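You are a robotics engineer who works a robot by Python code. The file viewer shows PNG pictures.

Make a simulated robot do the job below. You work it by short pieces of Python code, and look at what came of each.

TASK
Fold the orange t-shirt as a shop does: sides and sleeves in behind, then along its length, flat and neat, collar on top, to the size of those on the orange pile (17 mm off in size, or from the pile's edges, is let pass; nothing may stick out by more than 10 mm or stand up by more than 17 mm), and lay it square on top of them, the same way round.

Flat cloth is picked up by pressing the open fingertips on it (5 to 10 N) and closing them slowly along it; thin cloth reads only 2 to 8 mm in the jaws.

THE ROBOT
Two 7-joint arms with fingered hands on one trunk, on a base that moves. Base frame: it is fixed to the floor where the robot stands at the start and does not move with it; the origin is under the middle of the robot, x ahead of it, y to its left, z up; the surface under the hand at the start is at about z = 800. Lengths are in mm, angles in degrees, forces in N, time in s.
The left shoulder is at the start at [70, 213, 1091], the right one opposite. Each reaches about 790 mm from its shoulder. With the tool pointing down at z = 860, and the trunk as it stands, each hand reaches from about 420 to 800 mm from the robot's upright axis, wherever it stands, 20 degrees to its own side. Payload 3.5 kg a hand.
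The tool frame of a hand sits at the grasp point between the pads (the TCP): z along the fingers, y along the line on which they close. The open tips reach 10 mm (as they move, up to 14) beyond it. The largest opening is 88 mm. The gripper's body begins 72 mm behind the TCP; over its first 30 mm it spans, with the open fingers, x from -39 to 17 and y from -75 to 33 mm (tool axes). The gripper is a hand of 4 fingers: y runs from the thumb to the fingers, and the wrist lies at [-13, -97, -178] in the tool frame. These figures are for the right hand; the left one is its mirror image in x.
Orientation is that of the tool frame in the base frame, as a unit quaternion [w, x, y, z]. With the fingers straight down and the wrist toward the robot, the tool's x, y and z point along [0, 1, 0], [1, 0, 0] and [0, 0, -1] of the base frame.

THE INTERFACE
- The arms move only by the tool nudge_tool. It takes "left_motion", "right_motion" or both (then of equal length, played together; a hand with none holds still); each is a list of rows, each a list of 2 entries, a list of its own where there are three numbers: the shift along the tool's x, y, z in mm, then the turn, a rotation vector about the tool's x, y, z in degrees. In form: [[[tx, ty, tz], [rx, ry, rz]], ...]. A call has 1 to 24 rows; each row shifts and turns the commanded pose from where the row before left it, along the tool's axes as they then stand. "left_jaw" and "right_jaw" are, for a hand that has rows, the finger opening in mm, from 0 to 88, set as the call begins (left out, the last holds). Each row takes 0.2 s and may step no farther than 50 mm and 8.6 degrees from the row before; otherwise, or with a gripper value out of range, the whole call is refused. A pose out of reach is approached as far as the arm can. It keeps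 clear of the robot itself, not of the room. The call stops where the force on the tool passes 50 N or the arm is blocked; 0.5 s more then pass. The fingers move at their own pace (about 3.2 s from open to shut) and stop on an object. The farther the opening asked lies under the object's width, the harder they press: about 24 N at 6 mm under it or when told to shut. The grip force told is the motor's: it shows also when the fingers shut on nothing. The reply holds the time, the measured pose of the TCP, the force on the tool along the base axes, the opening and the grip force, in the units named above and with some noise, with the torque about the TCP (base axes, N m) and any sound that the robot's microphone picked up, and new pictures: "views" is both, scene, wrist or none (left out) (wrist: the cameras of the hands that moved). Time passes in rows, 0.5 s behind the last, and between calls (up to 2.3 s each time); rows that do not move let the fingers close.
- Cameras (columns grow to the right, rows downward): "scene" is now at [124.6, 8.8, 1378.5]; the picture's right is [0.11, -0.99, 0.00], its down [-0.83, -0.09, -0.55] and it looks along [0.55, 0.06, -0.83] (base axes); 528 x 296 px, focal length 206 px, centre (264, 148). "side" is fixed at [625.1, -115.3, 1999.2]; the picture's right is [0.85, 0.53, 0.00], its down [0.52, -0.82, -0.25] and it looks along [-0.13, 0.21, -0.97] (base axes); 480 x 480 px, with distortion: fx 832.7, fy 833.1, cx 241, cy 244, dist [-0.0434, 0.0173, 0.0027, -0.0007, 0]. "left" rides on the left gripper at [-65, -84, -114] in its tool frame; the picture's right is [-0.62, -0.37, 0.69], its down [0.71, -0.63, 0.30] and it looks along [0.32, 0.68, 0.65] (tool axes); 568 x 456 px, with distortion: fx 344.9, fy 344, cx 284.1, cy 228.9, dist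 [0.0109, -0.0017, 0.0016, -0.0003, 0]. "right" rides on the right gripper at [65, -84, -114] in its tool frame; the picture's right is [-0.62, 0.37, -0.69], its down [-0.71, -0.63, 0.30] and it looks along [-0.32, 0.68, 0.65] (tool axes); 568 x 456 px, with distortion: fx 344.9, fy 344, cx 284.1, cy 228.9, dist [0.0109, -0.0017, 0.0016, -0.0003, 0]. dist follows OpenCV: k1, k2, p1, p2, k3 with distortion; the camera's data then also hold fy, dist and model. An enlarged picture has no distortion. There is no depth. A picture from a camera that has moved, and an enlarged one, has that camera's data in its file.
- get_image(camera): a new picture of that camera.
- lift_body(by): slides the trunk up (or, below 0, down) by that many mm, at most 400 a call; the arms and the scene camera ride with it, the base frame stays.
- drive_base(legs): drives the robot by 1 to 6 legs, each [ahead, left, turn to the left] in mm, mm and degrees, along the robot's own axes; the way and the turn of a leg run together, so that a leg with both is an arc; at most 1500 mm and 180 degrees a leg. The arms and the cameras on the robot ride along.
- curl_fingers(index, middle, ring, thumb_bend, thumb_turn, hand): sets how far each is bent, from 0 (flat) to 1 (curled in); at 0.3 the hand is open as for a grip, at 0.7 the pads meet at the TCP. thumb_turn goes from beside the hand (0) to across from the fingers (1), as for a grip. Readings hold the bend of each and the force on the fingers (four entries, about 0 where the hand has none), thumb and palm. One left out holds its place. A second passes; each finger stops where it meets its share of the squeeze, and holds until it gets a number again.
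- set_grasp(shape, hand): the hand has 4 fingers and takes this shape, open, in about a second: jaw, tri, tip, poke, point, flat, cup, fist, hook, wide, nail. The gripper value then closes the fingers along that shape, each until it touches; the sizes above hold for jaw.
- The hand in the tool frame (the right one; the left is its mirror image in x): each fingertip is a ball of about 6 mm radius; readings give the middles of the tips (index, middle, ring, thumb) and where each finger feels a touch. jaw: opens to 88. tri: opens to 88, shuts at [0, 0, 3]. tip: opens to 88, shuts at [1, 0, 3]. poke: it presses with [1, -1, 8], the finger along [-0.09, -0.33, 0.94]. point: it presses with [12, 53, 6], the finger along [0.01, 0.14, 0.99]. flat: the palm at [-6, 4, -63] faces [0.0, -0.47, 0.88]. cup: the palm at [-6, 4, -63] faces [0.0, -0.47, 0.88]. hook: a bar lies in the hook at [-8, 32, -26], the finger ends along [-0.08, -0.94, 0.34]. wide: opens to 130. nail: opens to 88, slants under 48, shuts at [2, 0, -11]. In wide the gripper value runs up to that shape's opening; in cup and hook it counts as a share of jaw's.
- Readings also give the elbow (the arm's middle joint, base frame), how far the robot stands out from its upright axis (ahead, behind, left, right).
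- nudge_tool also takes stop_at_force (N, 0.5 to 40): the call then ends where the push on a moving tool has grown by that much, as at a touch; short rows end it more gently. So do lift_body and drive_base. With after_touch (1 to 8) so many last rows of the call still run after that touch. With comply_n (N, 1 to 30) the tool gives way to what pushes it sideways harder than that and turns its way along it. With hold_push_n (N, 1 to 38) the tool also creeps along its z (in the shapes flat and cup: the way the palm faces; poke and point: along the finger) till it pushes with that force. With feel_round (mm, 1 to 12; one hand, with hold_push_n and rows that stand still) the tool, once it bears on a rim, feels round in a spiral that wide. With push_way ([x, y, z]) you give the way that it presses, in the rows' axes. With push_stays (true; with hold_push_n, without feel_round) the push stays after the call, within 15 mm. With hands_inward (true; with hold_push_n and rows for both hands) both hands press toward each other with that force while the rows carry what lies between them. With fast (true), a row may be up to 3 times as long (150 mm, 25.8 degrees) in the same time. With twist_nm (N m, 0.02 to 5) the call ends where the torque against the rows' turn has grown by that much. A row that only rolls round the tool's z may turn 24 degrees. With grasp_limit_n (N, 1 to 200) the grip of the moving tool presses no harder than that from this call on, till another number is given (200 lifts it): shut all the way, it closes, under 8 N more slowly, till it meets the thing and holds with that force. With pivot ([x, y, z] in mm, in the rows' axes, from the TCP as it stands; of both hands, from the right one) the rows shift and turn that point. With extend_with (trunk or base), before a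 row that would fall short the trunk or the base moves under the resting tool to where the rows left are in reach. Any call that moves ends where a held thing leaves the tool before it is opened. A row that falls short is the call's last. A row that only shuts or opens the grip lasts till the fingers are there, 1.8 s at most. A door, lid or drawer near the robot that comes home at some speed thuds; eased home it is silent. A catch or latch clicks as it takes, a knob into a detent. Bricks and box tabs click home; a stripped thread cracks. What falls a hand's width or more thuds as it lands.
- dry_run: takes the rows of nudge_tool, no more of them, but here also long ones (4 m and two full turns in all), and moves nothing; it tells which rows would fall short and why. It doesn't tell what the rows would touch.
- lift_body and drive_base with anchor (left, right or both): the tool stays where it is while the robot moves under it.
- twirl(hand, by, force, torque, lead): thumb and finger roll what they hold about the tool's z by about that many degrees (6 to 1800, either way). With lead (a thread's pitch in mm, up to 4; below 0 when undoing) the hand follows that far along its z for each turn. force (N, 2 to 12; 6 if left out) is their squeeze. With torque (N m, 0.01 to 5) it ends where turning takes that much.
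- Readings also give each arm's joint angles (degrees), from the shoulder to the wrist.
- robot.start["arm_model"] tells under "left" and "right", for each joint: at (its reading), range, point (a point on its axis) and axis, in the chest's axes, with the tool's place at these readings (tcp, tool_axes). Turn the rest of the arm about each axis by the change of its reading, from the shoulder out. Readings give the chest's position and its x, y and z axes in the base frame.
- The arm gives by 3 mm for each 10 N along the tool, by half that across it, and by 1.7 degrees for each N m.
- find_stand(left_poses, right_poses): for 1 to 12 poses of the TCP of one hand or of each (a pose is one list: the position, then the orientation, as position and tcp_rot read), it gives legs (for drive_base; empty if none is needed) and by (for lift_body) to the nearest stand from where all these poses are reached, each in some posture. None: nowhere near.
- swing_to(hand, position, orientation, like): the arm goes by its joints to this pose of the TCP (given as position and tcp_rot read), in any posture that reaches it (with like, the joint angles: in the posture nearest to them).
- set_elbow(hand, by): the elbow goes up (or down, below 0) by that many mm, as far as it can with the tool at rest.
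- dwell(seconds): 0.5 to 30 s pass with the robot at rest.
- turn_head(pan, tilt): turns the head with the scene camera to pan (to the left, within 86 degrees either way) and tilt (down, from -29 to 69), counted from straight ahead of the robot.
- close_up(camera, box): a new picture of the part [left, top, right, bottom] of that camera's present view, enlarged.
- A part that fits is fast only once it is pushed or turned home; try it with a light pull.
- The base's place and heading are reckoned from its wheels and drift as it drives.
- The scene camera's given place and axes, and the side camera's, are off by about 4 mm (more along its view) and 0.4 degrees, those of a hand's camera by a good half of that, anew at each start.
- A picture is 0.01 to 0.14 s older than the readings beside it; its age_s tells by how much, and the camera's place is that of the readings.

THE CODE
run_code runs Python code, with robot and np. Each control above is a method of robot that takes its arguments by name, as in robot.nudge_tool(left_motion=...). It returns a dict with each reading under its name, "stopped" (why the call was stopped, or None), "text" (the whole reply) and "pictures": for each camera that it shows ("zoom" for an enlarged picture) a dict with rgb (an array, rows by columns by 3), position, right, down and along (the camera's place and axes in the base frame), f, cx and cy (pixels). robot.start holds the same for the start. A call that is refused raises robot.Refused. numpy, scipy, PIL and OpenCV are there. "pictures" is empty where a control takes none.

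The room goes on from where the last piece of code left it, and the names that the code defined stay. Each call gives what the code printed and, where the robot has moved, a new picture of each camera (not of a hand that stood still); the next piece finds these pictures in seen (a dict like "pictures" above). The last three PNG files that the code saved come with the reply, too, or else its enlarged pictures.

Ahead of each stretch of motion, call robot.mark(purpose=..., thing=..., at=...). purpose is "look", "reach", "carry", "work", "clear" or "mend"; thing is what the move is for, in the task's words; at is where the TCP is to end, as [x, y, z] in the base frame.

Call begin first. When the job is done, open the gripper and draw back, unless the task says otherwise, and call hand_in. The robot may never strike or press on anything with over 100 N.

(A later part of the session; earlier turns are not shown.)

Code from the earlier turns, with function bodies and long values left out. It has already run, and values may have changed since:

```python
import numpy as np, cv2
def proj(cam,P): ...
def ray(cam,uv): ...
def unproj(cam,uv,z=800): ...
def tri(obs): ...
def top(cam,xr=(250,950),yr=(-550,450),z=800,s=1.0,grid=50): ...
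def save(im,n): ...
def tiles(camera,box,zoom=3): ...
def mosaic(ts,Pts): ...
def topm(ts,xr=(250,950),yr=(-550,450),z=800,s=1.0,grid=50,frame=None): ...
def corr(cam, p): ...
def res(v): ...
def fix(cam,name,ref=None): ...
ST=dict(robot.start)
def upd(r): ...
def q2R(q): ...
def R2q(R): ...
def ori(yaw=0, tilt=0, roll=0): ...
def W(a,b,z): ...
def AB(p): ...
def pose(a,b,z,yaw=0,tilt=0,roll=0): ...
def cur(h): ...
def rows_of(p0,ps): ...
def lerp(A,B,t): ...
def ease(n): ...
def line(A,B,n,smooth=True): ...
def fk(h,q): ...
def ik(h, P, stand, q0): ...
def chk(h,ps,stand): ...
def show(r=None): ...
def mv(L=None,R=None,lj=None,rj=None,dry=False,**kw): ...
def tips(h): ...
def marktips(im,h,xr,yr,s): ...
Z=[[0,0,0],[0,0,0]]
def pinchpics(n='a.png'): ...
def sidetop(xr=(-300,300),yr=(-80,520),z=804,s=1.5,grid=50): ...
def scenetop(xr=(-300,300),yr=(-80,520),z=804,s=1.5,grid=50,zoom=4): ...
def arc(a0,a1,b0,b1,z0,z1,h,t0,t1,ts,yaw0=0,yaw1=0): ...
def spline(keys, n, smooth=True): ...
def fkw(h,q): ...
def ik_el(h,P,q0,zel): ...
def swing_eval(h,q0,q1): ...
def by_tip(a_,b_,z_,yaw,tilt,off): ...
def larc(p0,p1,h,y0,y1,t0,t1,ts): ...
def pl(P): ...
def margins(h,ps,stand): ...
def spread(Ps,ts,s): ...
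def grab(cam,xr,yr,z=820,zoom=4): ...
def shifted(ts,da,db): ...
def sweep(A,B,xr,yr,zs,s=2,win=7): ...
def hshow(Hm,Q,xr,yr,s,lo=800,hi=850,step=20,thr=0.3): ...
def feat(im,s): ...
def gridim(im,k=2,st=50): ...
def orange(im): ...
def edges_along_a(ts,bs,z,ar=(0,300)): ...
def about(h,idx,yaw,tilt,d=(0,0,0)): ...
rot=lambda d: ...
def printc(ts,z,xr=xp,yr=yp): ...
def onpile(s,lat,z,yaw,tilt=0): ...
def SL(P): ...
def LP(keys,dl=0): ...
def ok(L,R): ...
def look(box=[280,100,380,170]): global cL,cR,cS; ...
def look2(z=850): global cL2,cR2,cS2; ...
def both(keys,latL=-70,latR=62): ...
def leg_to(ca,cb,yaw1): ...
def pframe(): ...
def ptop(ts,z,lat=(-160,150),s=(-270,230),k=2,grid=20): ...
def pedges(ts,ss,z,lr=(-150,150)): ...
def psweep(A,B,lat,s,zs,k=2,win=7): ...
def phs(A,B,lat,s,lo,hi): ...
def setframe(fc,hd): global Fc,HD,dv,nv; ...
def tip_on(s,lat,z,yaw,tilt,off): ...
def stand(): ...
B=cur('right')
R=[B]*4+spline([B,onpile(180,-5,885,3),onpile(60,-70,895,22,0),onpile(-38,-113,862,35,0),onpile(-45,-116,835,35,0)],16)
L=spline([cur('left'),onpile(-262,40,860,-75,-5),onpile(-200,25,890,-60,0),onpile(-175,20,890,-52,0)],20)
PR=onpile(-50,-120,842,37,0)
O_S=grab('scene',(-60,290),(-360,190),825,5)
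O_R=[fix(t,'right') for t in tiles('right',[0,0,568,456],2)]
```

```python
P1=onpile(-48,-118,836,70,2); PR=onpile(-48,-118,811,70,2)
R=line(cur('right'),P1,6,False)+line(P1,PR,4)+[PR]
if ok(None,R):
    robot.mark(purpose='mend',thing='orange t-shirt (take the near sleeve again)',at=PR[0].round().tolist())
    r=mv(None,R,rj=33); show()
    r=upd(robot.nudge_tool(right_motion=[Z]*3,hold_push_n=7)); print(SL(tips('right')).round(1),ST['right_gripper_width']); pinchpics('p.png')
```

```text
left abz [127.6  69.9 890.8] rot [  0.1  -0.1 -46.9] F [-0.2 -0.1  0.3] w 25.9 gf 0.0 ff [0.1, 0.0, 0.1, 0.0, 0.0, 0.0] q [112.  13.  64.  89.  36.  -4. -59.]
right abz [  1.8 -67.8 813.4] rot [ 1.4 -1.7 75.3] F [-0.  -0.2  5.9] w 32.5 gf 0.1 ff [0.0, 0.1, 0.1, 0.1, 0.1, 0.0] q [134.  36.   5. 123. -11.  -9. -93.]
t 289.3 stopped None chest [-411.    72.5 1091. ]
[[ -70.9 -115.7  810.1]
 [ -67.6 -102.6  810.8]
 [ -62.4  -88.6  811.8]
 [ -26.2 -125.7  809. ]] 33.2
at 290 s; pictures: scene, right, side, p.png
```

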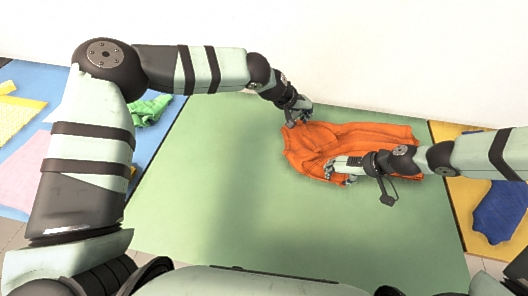

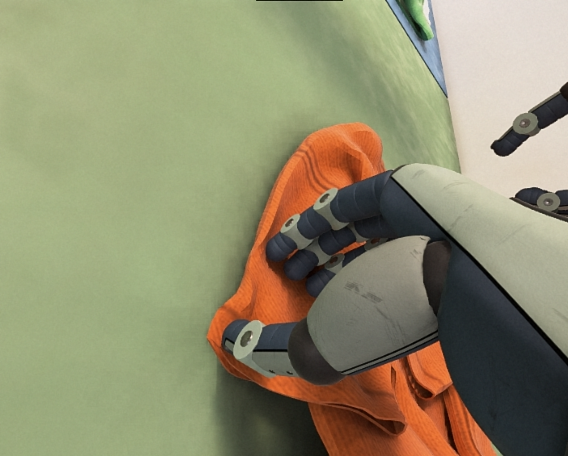

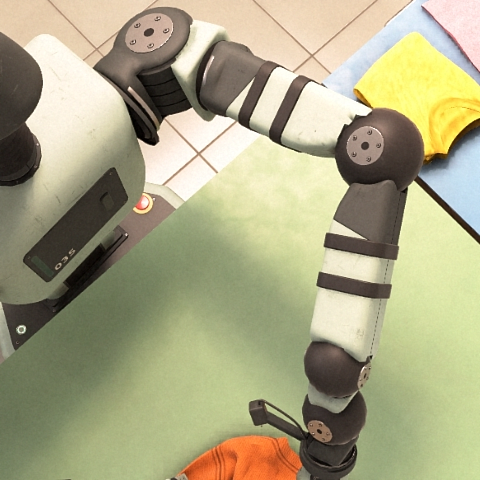

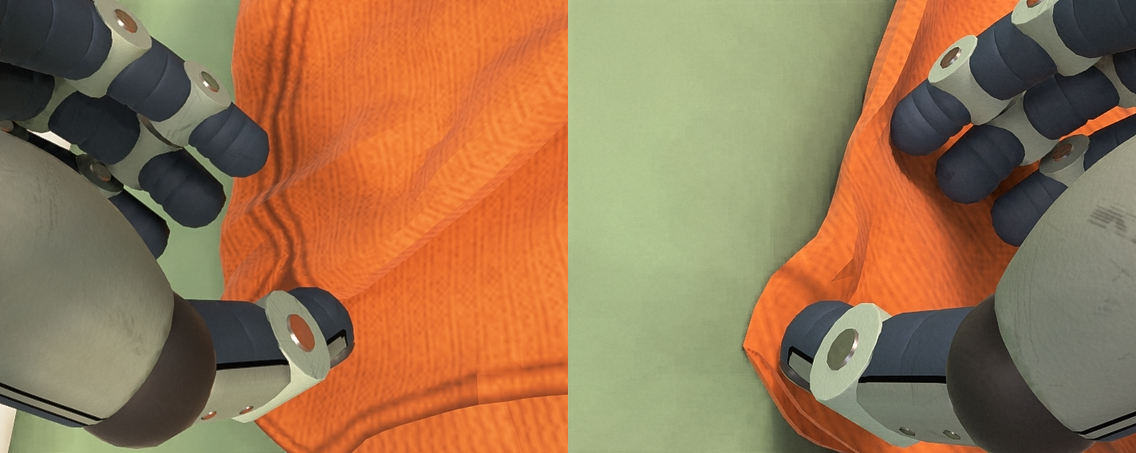

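```python
r=upd(robot.nudge_tool(right_motion=[Z]*7,right_jaw=0,hold_push_n=7,grasp_limit_n=12)); print(np.round(ST['right_fingertips'],1).tolist(),ST['right_gripper_width']); pinchpics('p0.png')
PR=onpile(-58,-122,850,70,0)
robot.mark(purpose='mend',thing='orange t-shirt (lift the near sleeve)',at=PR[0].round().tolist())
r=mv(None,line(cur('right'),PR,4)); show(); pinchpics('p.png')
```

```text
[[5.7, 0.5, 3.5], [-9.6, 3.3, 3.4], [-23.3, -1.6, 0.1], [-1.3, -9.4, 2.7]] 0.0
left abz [128.6  69.8 890.5] rot [  0.2   0.  -46.9] F [-0.2 -0.1  0.6] w 25.9 gf 0.0 ff [0.1, 0.0, 0.1, 0.0, 0.0, 0.0] q [112.  13.  64.  89.  36.  -4. -59.]
right abz [ -3.6 -59.7 847.1] rot [-0.1  0.4 74.9] F [ 0.1  0.1 -0.1] w 0.0 gf 12.1 ff [0.0, 0.1, 0.0, 0.0, 0.0, 0.0] q [142.  33.   5. 127.  -8. -10. -87.]
t 295.3 stopped None chest [-410.    72.5 1090.8]
at 295 s; pictures: scene, right, side, p0.png, p.png
```

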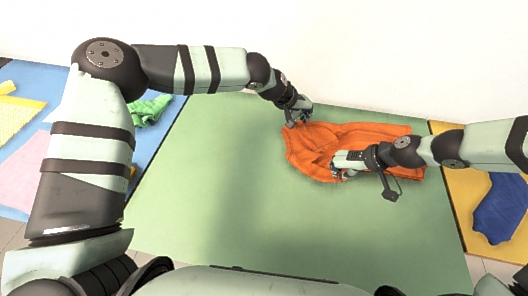

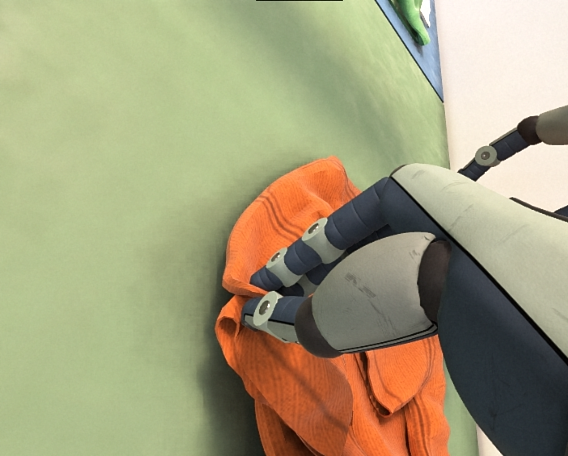

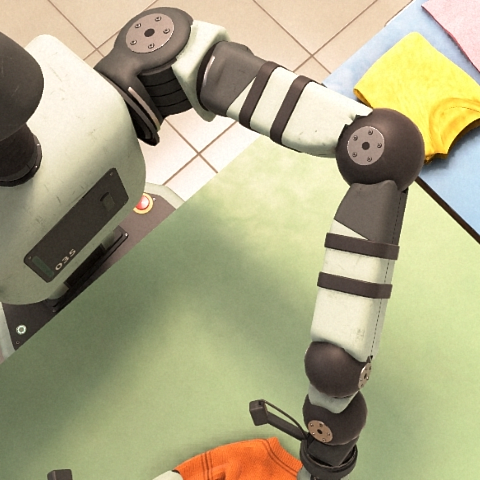

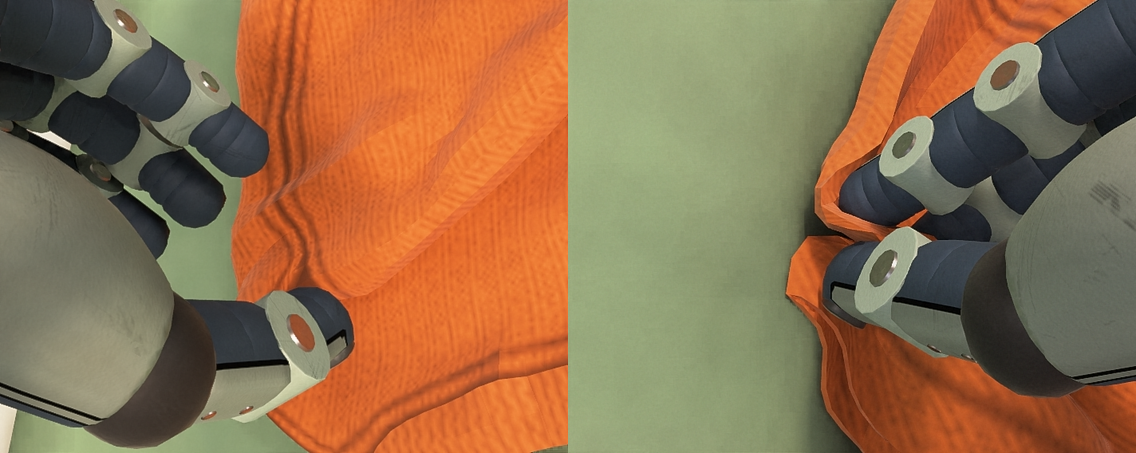

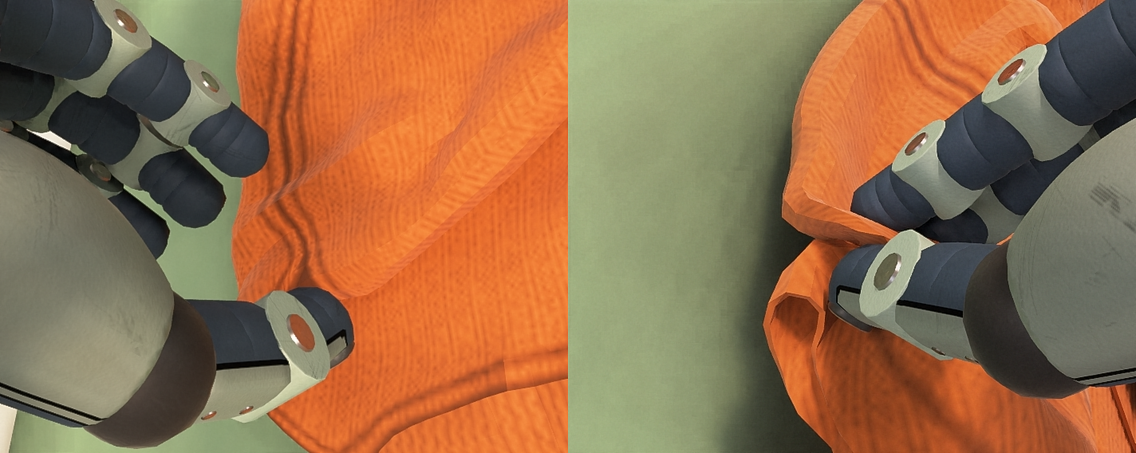

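```python
R=spline([cur('right'),onpile(-85,-135,890,72,0),onpile(-112,-150,920,75,0)],8)
if ok(None,R):
    robot.mark(purpose='mend',thing='orange t-shirt (lift the near sleeve)',at=R[-1][0].round().tolist())
    r=mv(None,R); show()
    O_S=grab('scene',(-60,290),(-360,190),825,5)
    O_L=[fix(t,'left') for t in tiles('left',[100,0,568,456],2)]
    save(np.hstack([ptop(c,812,s=(-260,40),k=2.6) for c in (O_S,O_L)]),'b.png')
    save(cv2.resize(robot.get_image(camera='left')['pictures']['left']['rgb'],None,fx=1.6,fy=1.6,interpolation=cv2.INTER_CUBIC),'a.png')
```

```text
left abz [128.5  69.9 890.4] rot [  0.2   0.  -46.9] F [ 0.1 -0.2  0.6] w 25.9 gf 0.1 ff [0.1, 0.0, 0.0, 0.0, 0.0, 0.1] q [112.  13.  64.  89.  36.  -4. -59.]
right abz [-36.1  -7.4 920.2] rot [ 0.2  0.  79.9] F [ 0.1 -0.2 -0.2] w 0.0 gf 12.2 ff [0.1, 0.0, 0.0, 0.1, 0.0, 0.0] q [155.  28.  13. 134.  -6. -15. -76.]
t 297.4 stopped None chest [-410.2   72.6 1090.8]
at 298 s; pictures: scene, right, side, b.png, a.png
```

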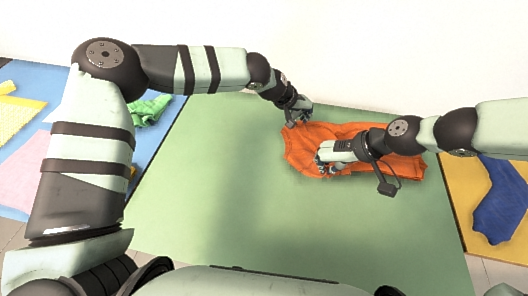

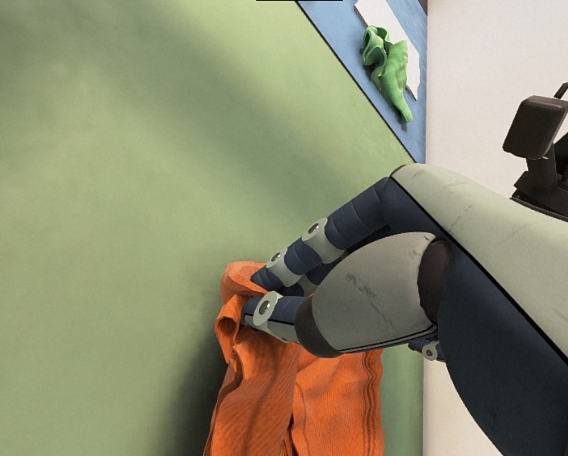

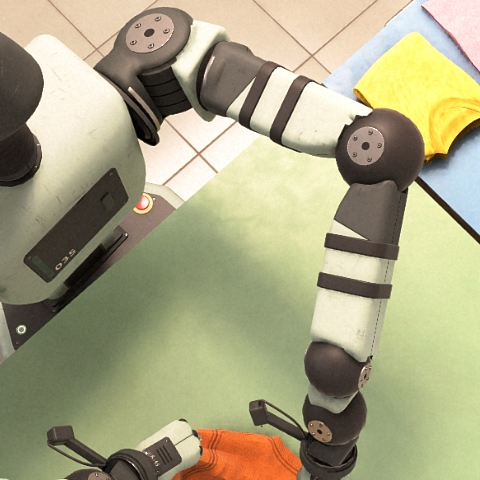

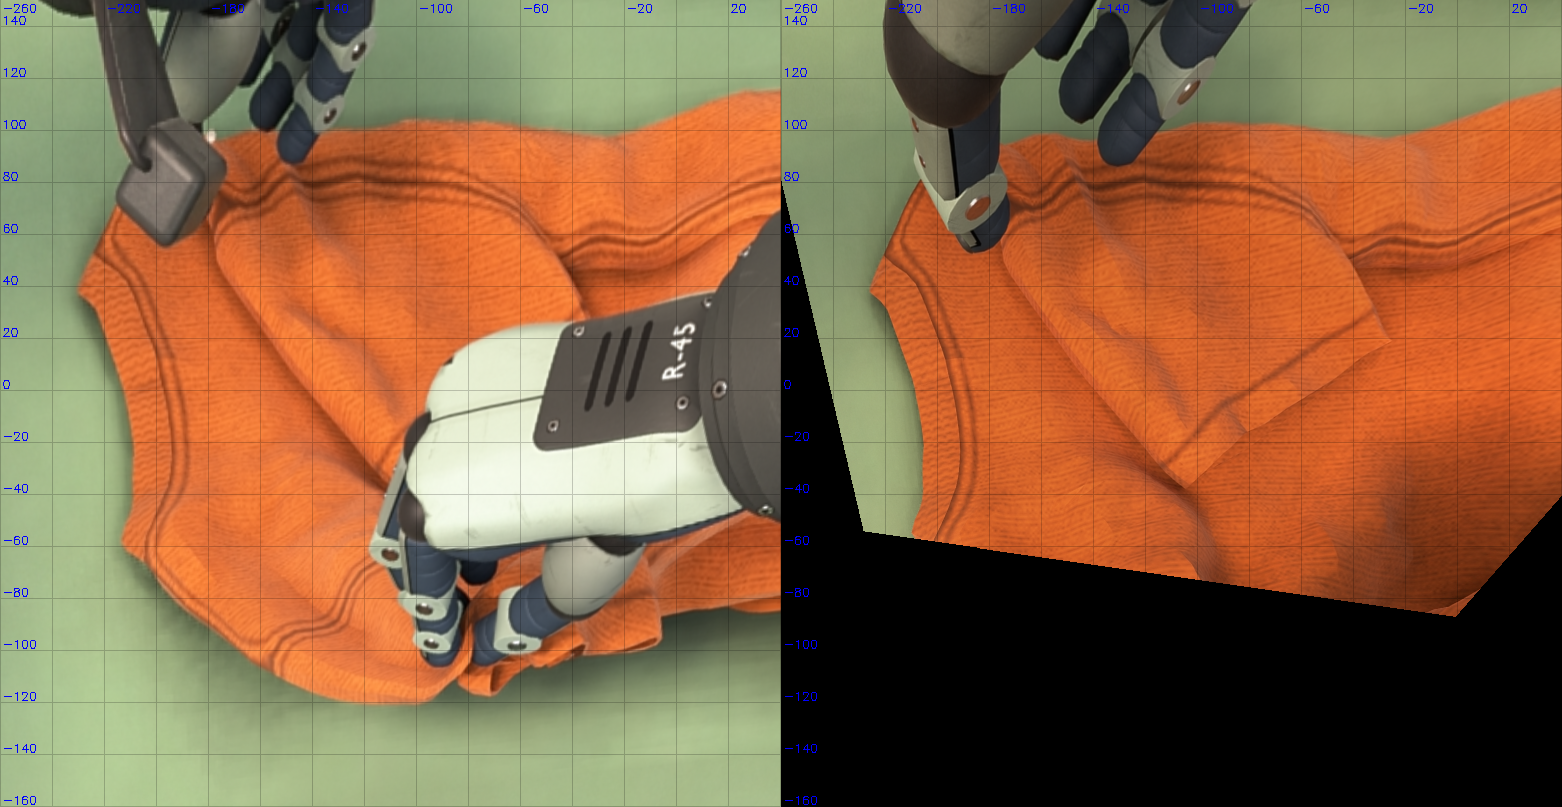

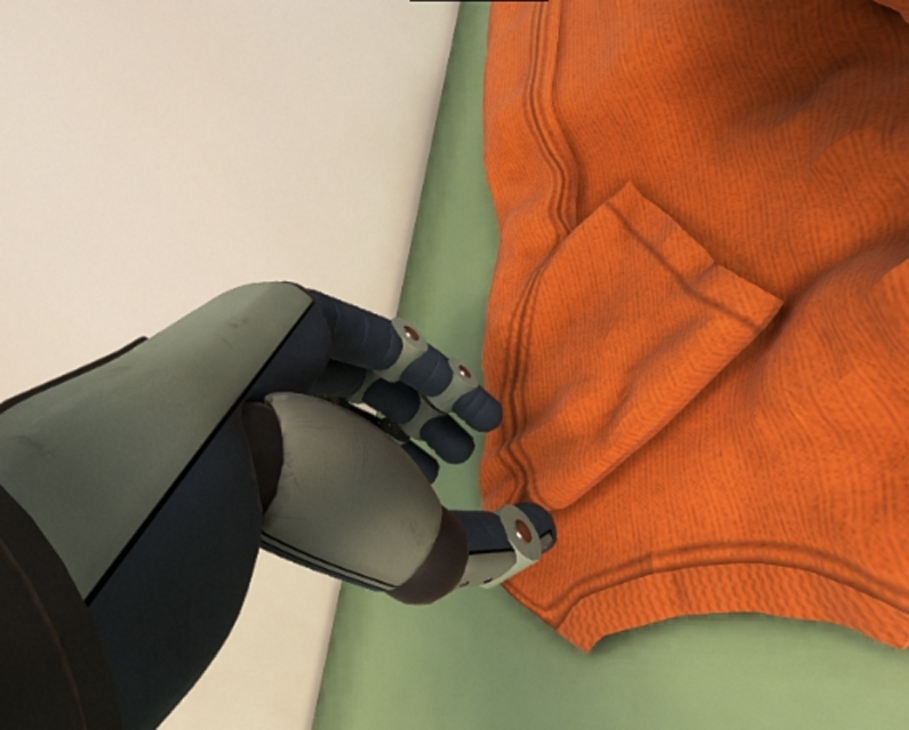

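```python
PL=tip_on(-136,-12,806.5,-68,5,[-1,-20,2.5])
L=spline([cur('left'),onpile(-135,0,860,-64,3),(PL[0]+np.array([0,0,22]),PL[1]),PL],10)+[PL]
R=line(cur('right'),onpile(-102,-162,908,78,0),10); R=R+[R[-1]]
if ok(L,R):
    robot.mark(purpose='mend',thing='orange t-shirt (take the far sleeve)',at=PL[0].round().tolist())
    r=mv(L,R); show(); print(SL(tips('left')).round(1)); pinchpics('p.png')
```

```text
left abz [110.   10.9 810.5] rot [ -2.7  -4.6 -63.1] F [ 0.2 -0.1  0.9] w 25.9 gf 0.0 ff [0.0, 0.1, 0.0, 0.0, 0.0, 0.1] q [100.   7.  59.  84.  20.  -4. -75.]
right abz [-45.6 -19.1 907.5] rot [ 0.  -0.2 82.6] F [ 0.1  0.2 -0.1] w 0.0 gf 12.2 ff [0.0, 0.0, 0.1, 0.0, 0.0, 0.1] q [154.  29.  10. 135.  -6. -15. -81.]
t 300.2 stopped None chest [-410.1   72.3 1090.8]
[[ -98.    -1.3  809.6]
 [-103.8   11.4  809.2]
 [-107.8   25.3  812.4]
 [-135.7   -9.8  805.9]]
at 300 s; pictures: scene, right, left, side, p.png
```

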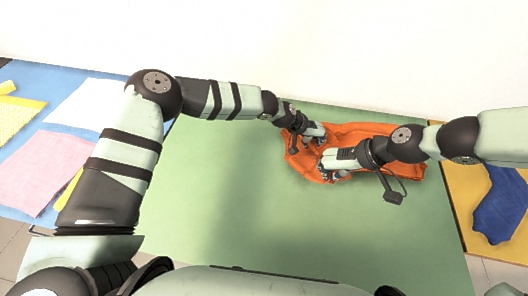

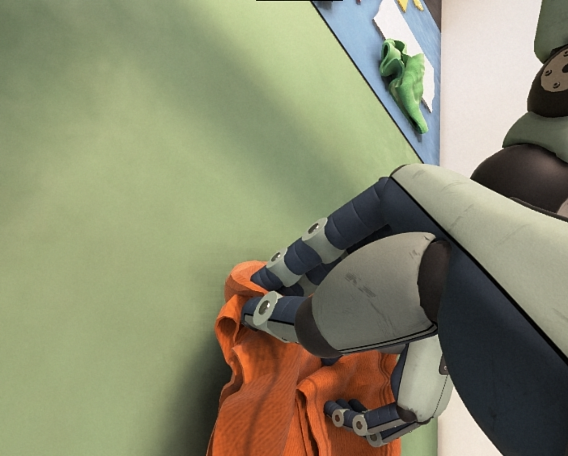

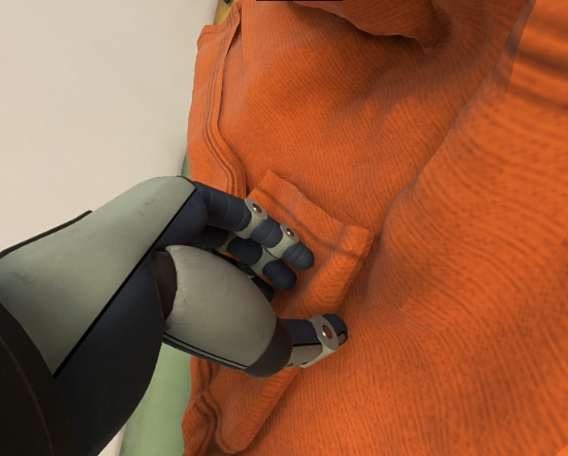

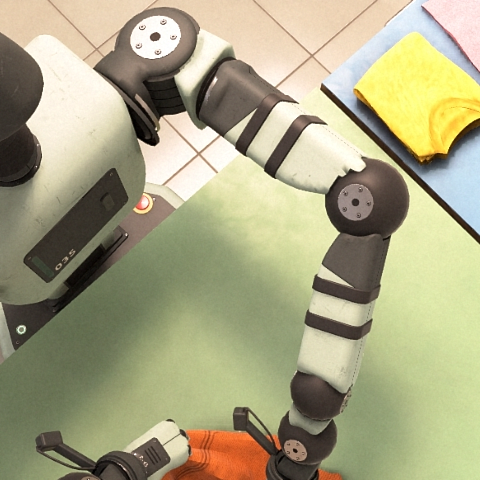

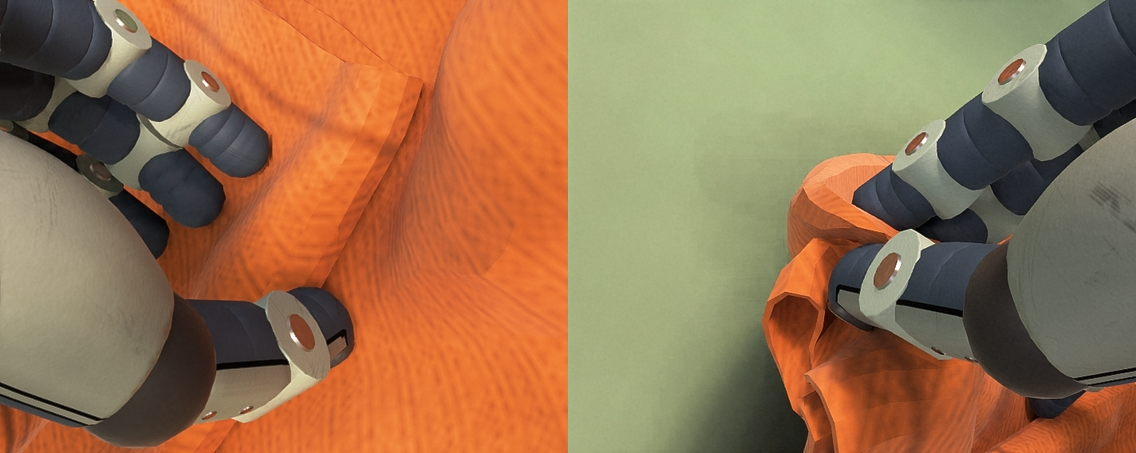

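```python
t=SL(tips('left'))[3]
PL=tip_on(t[0]+3,t[1]+1,805.5,-68,7,[-1,-8,3])
robot.mark(purpose='mend',thing='orange t-shirt (take the far sleeve)',at=PL[0].round().tolist())
r=mv(line(cur('left'),PL,5,False)+[PL]*3,None,lj=0,grasp_limit_n=11); show(); print(np.round(ST['left_fingertips'],1).tolist()); pinchpics('p.png')
```

```text
left abz [107.3  18.9 810.5] rot [ -3.8  -6.1 -63.1] F [ 0.3 -0.5  3.6] w 0.0 gf 11.3 ff [0.1, 0.0, 0.0, 0.1, 0.1, 0.1] q [100.  10.  59.  86.  18.  -3. -76.]
right abz [-45.8 -19.  907.7] rot [ 0.  -0.2 82.6] F [-0.1  0.2 -0.3] w 0.0 gf 12.4 ff [0.1, 0.0, 0.1, 0.1, 0.1, 0.0] q [154.  29.  10. 135.  -6. -15. -81.]
t 302.1 stopped None chest [-410.6   72.4 1090.8]
[[-6.2, 1.2, 2.7], [9.9, 3.9, 5.1], [23.4, -1.6, 0.2], [0.0, -9.6, 4.0]]
at 302 s; pictures: scene, left, side, p.png
```

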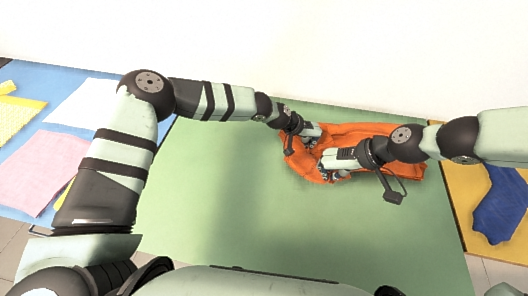

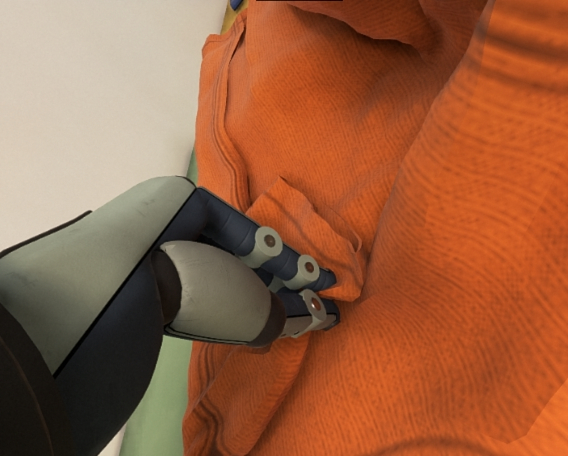

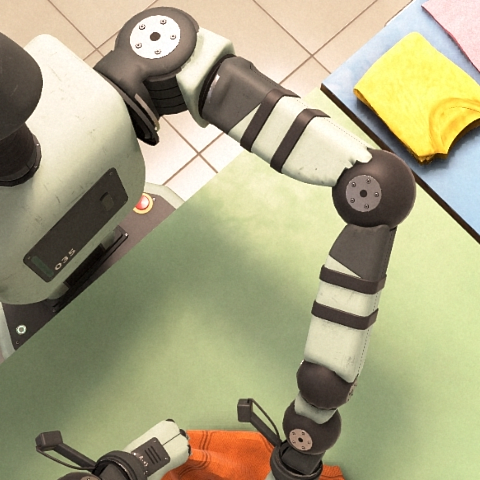

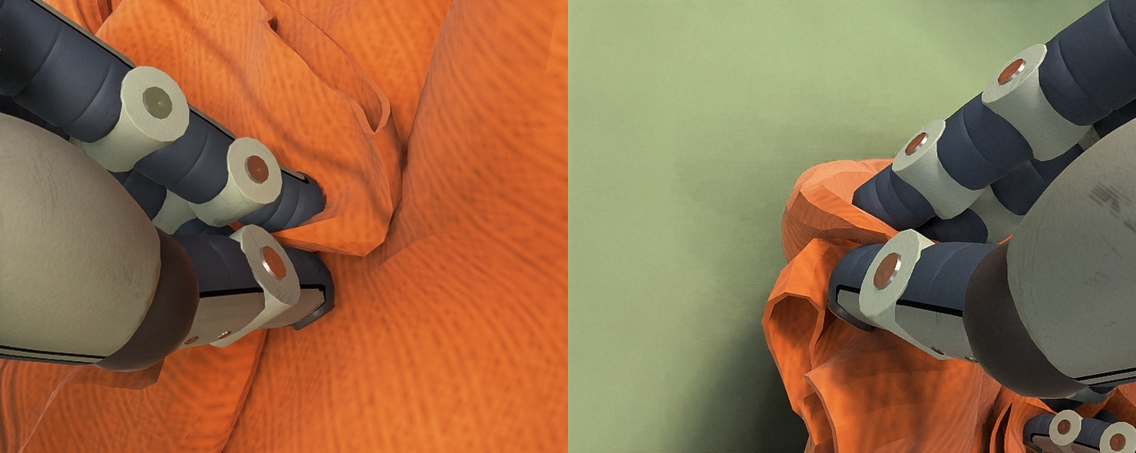

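```python
print(SL(cur('left')[0]))
L=spline([cur('left'),onpile(-127,-10,821,-68,5),onpile(-129,-46,821,-70,3)],7)
if ok(L,None):
    robot.mark(purpose='mend',thing='orange t-shirt (draw the far sleeve in)',at=L[-1][0].round().tolist())
    r=mv(L,None); show(); pinchpics('p.png')
    O_S=grab('scene',(-60,290),(-360,190),825,5)
    O_L=[fix(t,'left') for t in tiles('left',[100,0,568,456],2)]
    save(np.hstack([ptop(c,812,s=(-260,40),k=2.6) for c in (O_S,O_L)]),'b.png')
```

```text
[-125.9    -5.51  810.5 ]
left abz [ 67.4  19.1 819.8] rot [ -1.6  -2.7 -64.6] F [-0.1  0.2  0.4] w 0.0 gf 10.9 ff [0.0, 0.0, 0.0, 0.0, 0.0, 0.0] q [104.  10.  60.  95.  23.   0. -72.]
right abz [-45.6 -18.9 907.7] rot [ 0.1 -0.1 82.6] F [-0.   0.1  0.1] w 0.0 gf 12.2 ff [0.0, 0.0, 0.1, 0.0, 0.1, 0.0] q [154.  29.  10. 135.  -6. -15. -81.]
t 304.2 stopped None chest [-410.2   72.4 1090.2]
at 304 s; pictures: scene, left, side, p.png, b.png
```

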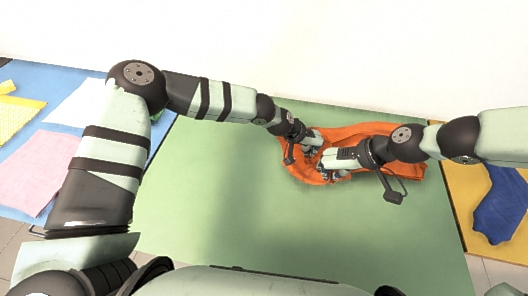

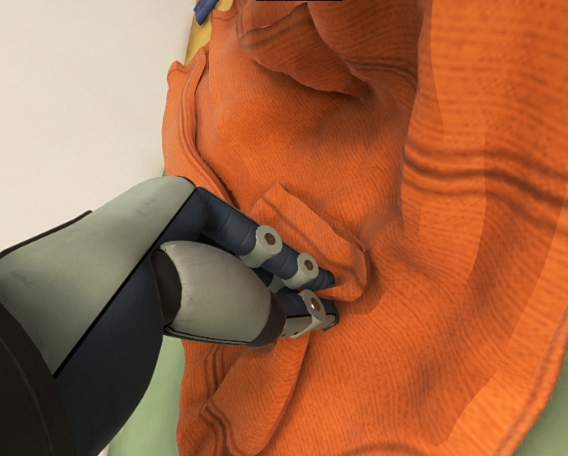

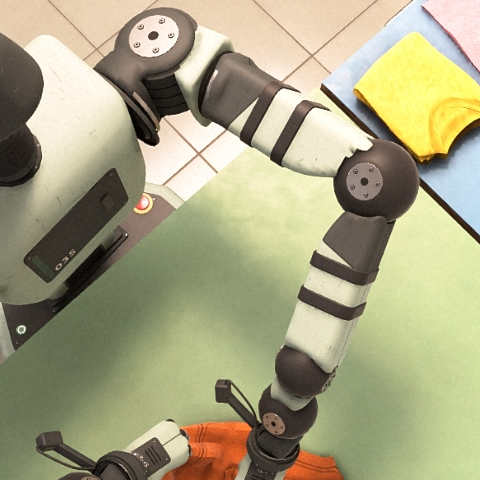

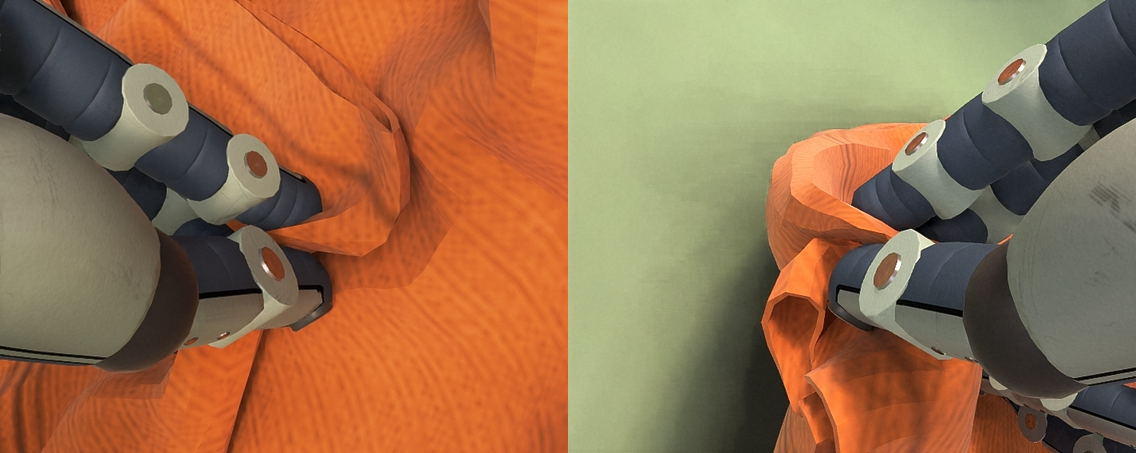

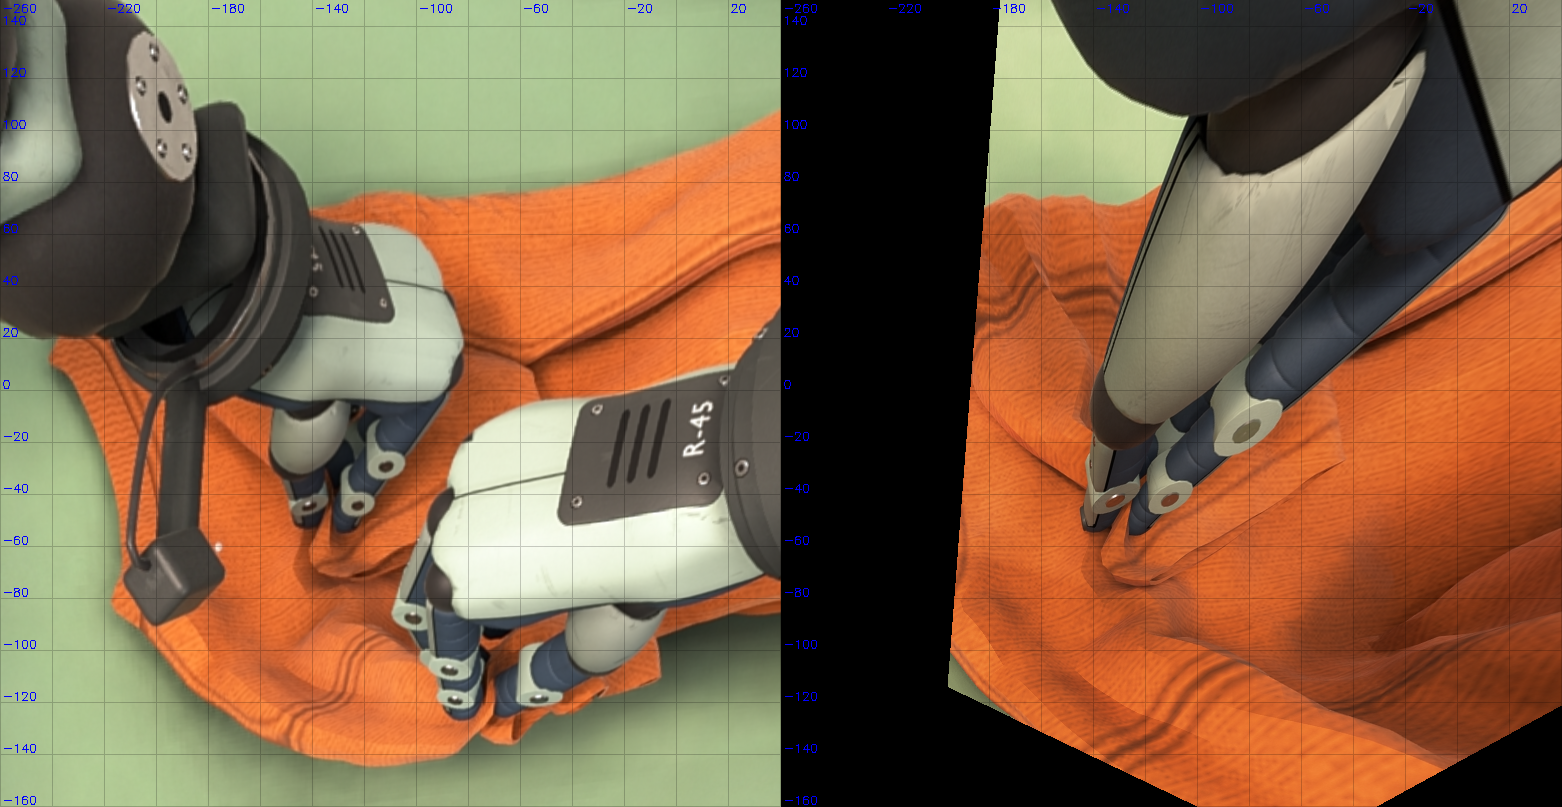

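```python
A=onpile(-128,-47,813,-70,3)
L=line(cur('left'),A,2)+[A]*4
L2=spline([A,onpile(-130,-47,842,-70,6),onpile(-190,-62,858,-70,18),tip_on(-215,-70,835,-70,25,[0,-7,3])],9)
if ok(L+L2,None):
    robot.mark(purpose='clear',thing='orange t-shirt (far sleeve)',at=L2[3][0].round().tolist())
    r=mv(L+L2[:3],None,lj=24)
    robot.mark(purpose='mend',thing='orange t-shirt (pin the collar)',at=L2[-1][0].round().tolist())
    r=mv(L2[3:],None,lj=0,grasp_limit_n=6); show(); print(SL(tips('left')).round(1))
    O_S=grab('scene',(-60,290),(-360,190),825,5)
    O_L=[fix(t,'left') for t in tiles('left',[100,0,568,456],2)]
    save(np.hstack([ptop(c,808,s=(-270,40),k=2.6) for c in (O_S,O_L)]),'b.png')
```

```text
left abz [ 37.9  97.3 841.2] rot [-13.8 -22.4 -63.7] F [-0.3  0.1  0.7] w 0.0 gf 3.3 ff [0.0, 0.1, 0.0, 0.1, 0.0, 0.0] q [ 97.  40.  57. 115.  -1.   5. -96.]
right abz [-45.8 -18.1 907.5] rot [ 0.  -0.2 82.6] F [ 0.   0.2 -0.2] w 0.0 gf 12.2 ff [0.0, 0.0, 0.0, 0.1, 0.0, 0.0] q [154.  29.  10. 135.  -6. -15. -81.]
t 308.8 stopped None chest [-410.4   72.9 1091.5]
[[-204.8  -71.9  838.5]
 [-210.1  -57.6  839.6]
 [-215.3  -45.3  842. ]
 [-213.3  -69.7  837.3]]
at 309 s; pictures: scene, left, side, b.png
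```

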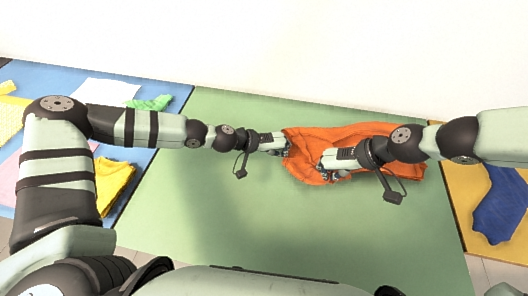

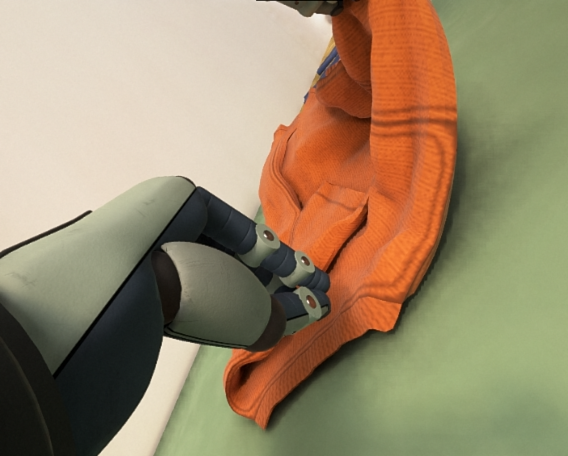

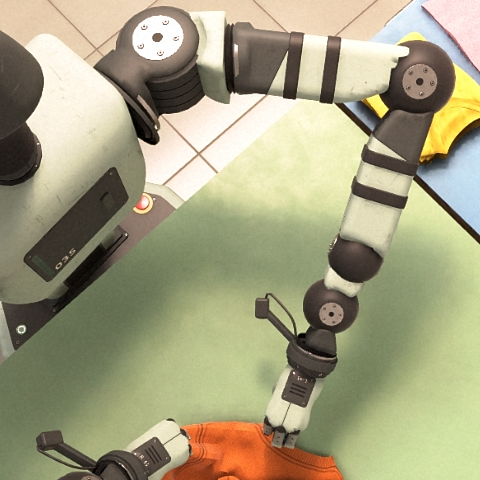

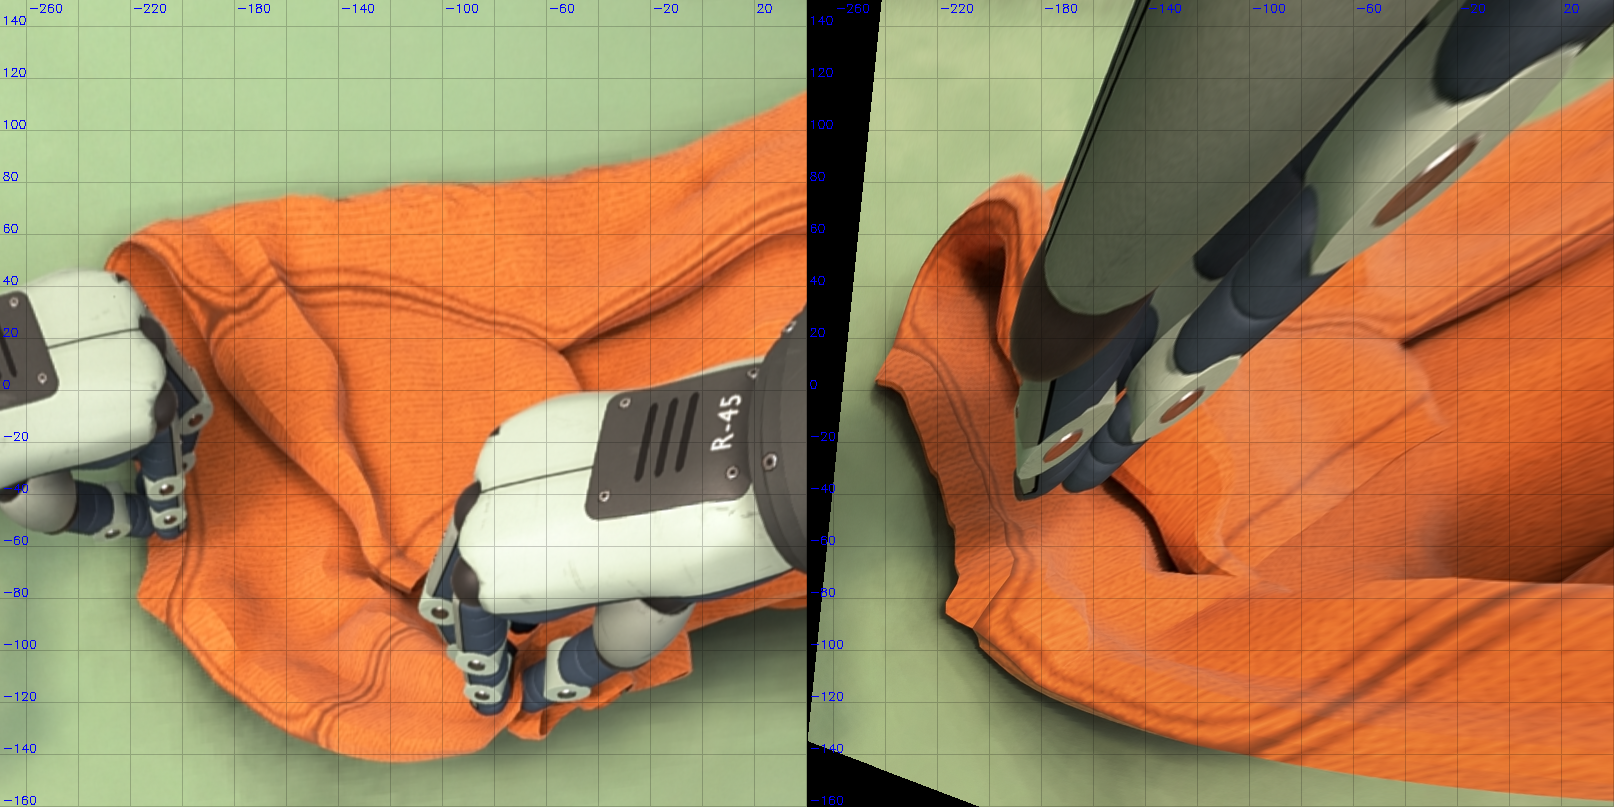

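```python
show()
P=tip_on(-211,-70,806,-70,25,[0,-7,3])
robot.mark(purpose='mend',thing='orange t-shirt (pin the collar)',at=P[0].round().tolist())
L=line(cur('left'),P,4)+[P]
if ok(L,None):
    r=mv(L,None); show(); print(SL(tips('left')).round(1)); pinchpics('p.png')
```

```text
left abz [ 37.9  97.3 841.2] rot [-13.8 -22.4 -63.7] F [-0.3  0.1  0.7] w 0.0 gf 3.3 ff [0.0, 0.1, 0.0, 0.1, 0.0, 0.0] q [ 97.  40.  57. 115.  -1.   5. -96.]
right abz [-45.8 -18.1 907.5] rot [ 0.  -0.2 82.6] F [ 0.   0.2 -0.2] w 0.0 gf 12.2 ff [0.0, 0.0, 0.0, 0.1, 0.0, 0.0] q [154.  29.  10. 135.  -6. -15. -81.]
t 308.8 stopped None chest [-410.4   72.9 1091.5]
left abz [ 37.9  92.9 811.2] rot [-14.3 -21.9 -64.1] F [-0.4 -0.   0.7] w 0.0 gf 6.1 ff [0.0, 0.1, 0.2, 0.0, 0.0, 0.0] q [ 92.  38.  56. 112.  -4.   5. -98.]
right abz [-45.6 -18.2 907.5] rot [ 0.  -0.2 82.6] F [ 0.   0.2 -0.1] w 0.0 gf 12.3 ff [0.0, 0.0, 0.1, 0.0, 0.0, 0.0] q [154.  29.  10. 135.  -6. -15. -81.]
t 310.1 stopped None chest [-410.3   72.8 1091.5]
[[-201.7  -71.5  809.8]
 [-206.4  -59.6  809.3]
 [-210.6  -45.9  810.3]
 [-208.8  -70.2  807.3]]
at 310 s; pictures: scene, left, side, p.png
```

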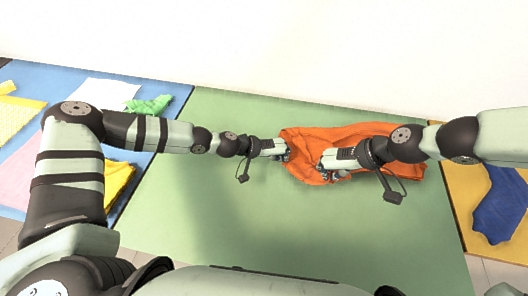

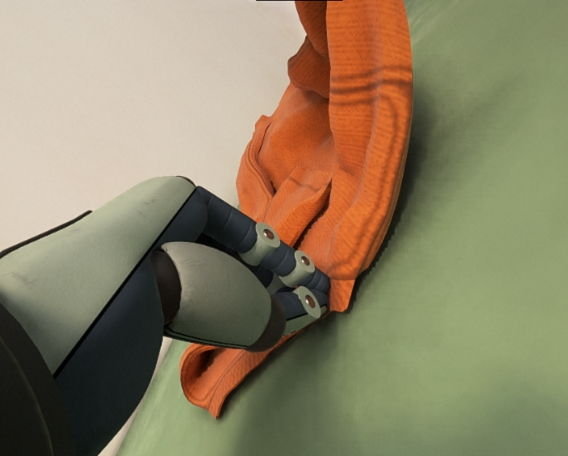

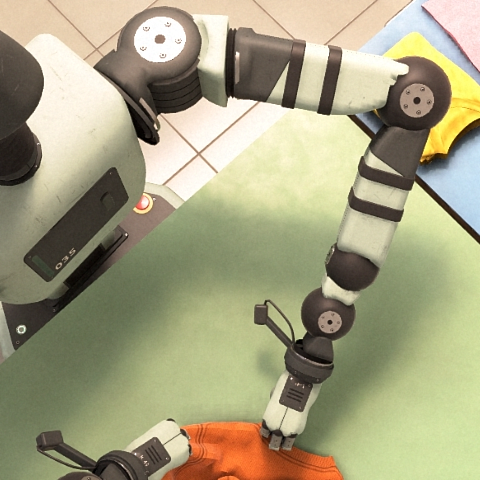

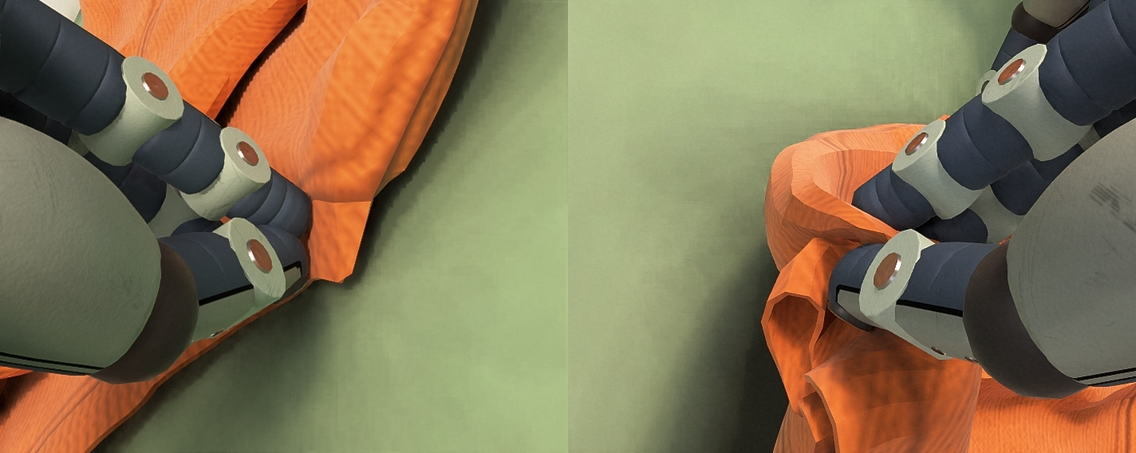

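```python
s0,l0,z0=SL(cur('left')[0])
A=onpile(s0,l0,z0-4,-70,25); B=onpile(s0-13,l0+29,z0-4,-70,25)
L=line(cur('left'),A,2)+line(A,B,7); R=line(cur('right'),onpile(-114,-122,925,80,0),9)
if ok(L,R):
    robot.mark(purpose='mend',thing='orange t-shirt (collar back in line)',at=B[0].round().tolist())
    r=mv(L,R); show(); print(SL(tips('left')).round(1))
    O_S=grab('scene',(-60,290),(-360,190),825,5)
    O_L=[fix(t,'left') for t in tiles('left',[100,0,568,456],2)]
    save(np.hstack([ptop(c,808,s=(-270,40),k=2.6) for c in (O_S,O_L)]),'b.png')
```

```text
left abz [ 65.7 108.3 808. ] rot [-14.4 -22.6 -64.1] F [-0.8  0.3  1. ] w 0.0 gf 6.2 ff [0.0, 0.0, 0.0, 0.1, 0.0, 0.0] q [ 92.  38.  55. 105.  -5.  -1. -98.]
right abz [ -7.9  -3.9 924.5] rot [ 0.2 -0.2 85.1] F [0.1 0.  0. ] w 0.0 gf 12.0 ff [0.1, 0.0, 0.0, 0.0, 0.0, 0.0] q [151.  27.  14. 126.  -7. -22. -79.]
t 313.0 stopped None chest [-410.2   73.  1091.4]
[[-212.6  -43.7  806. ]
 [-220.4  -29.1  805.6]
 [-226.5  -18.1  806.6]
 [-221.9  -39.6  804.5]]
at 313 s; pictures: scene, right, left, side, b.png
```

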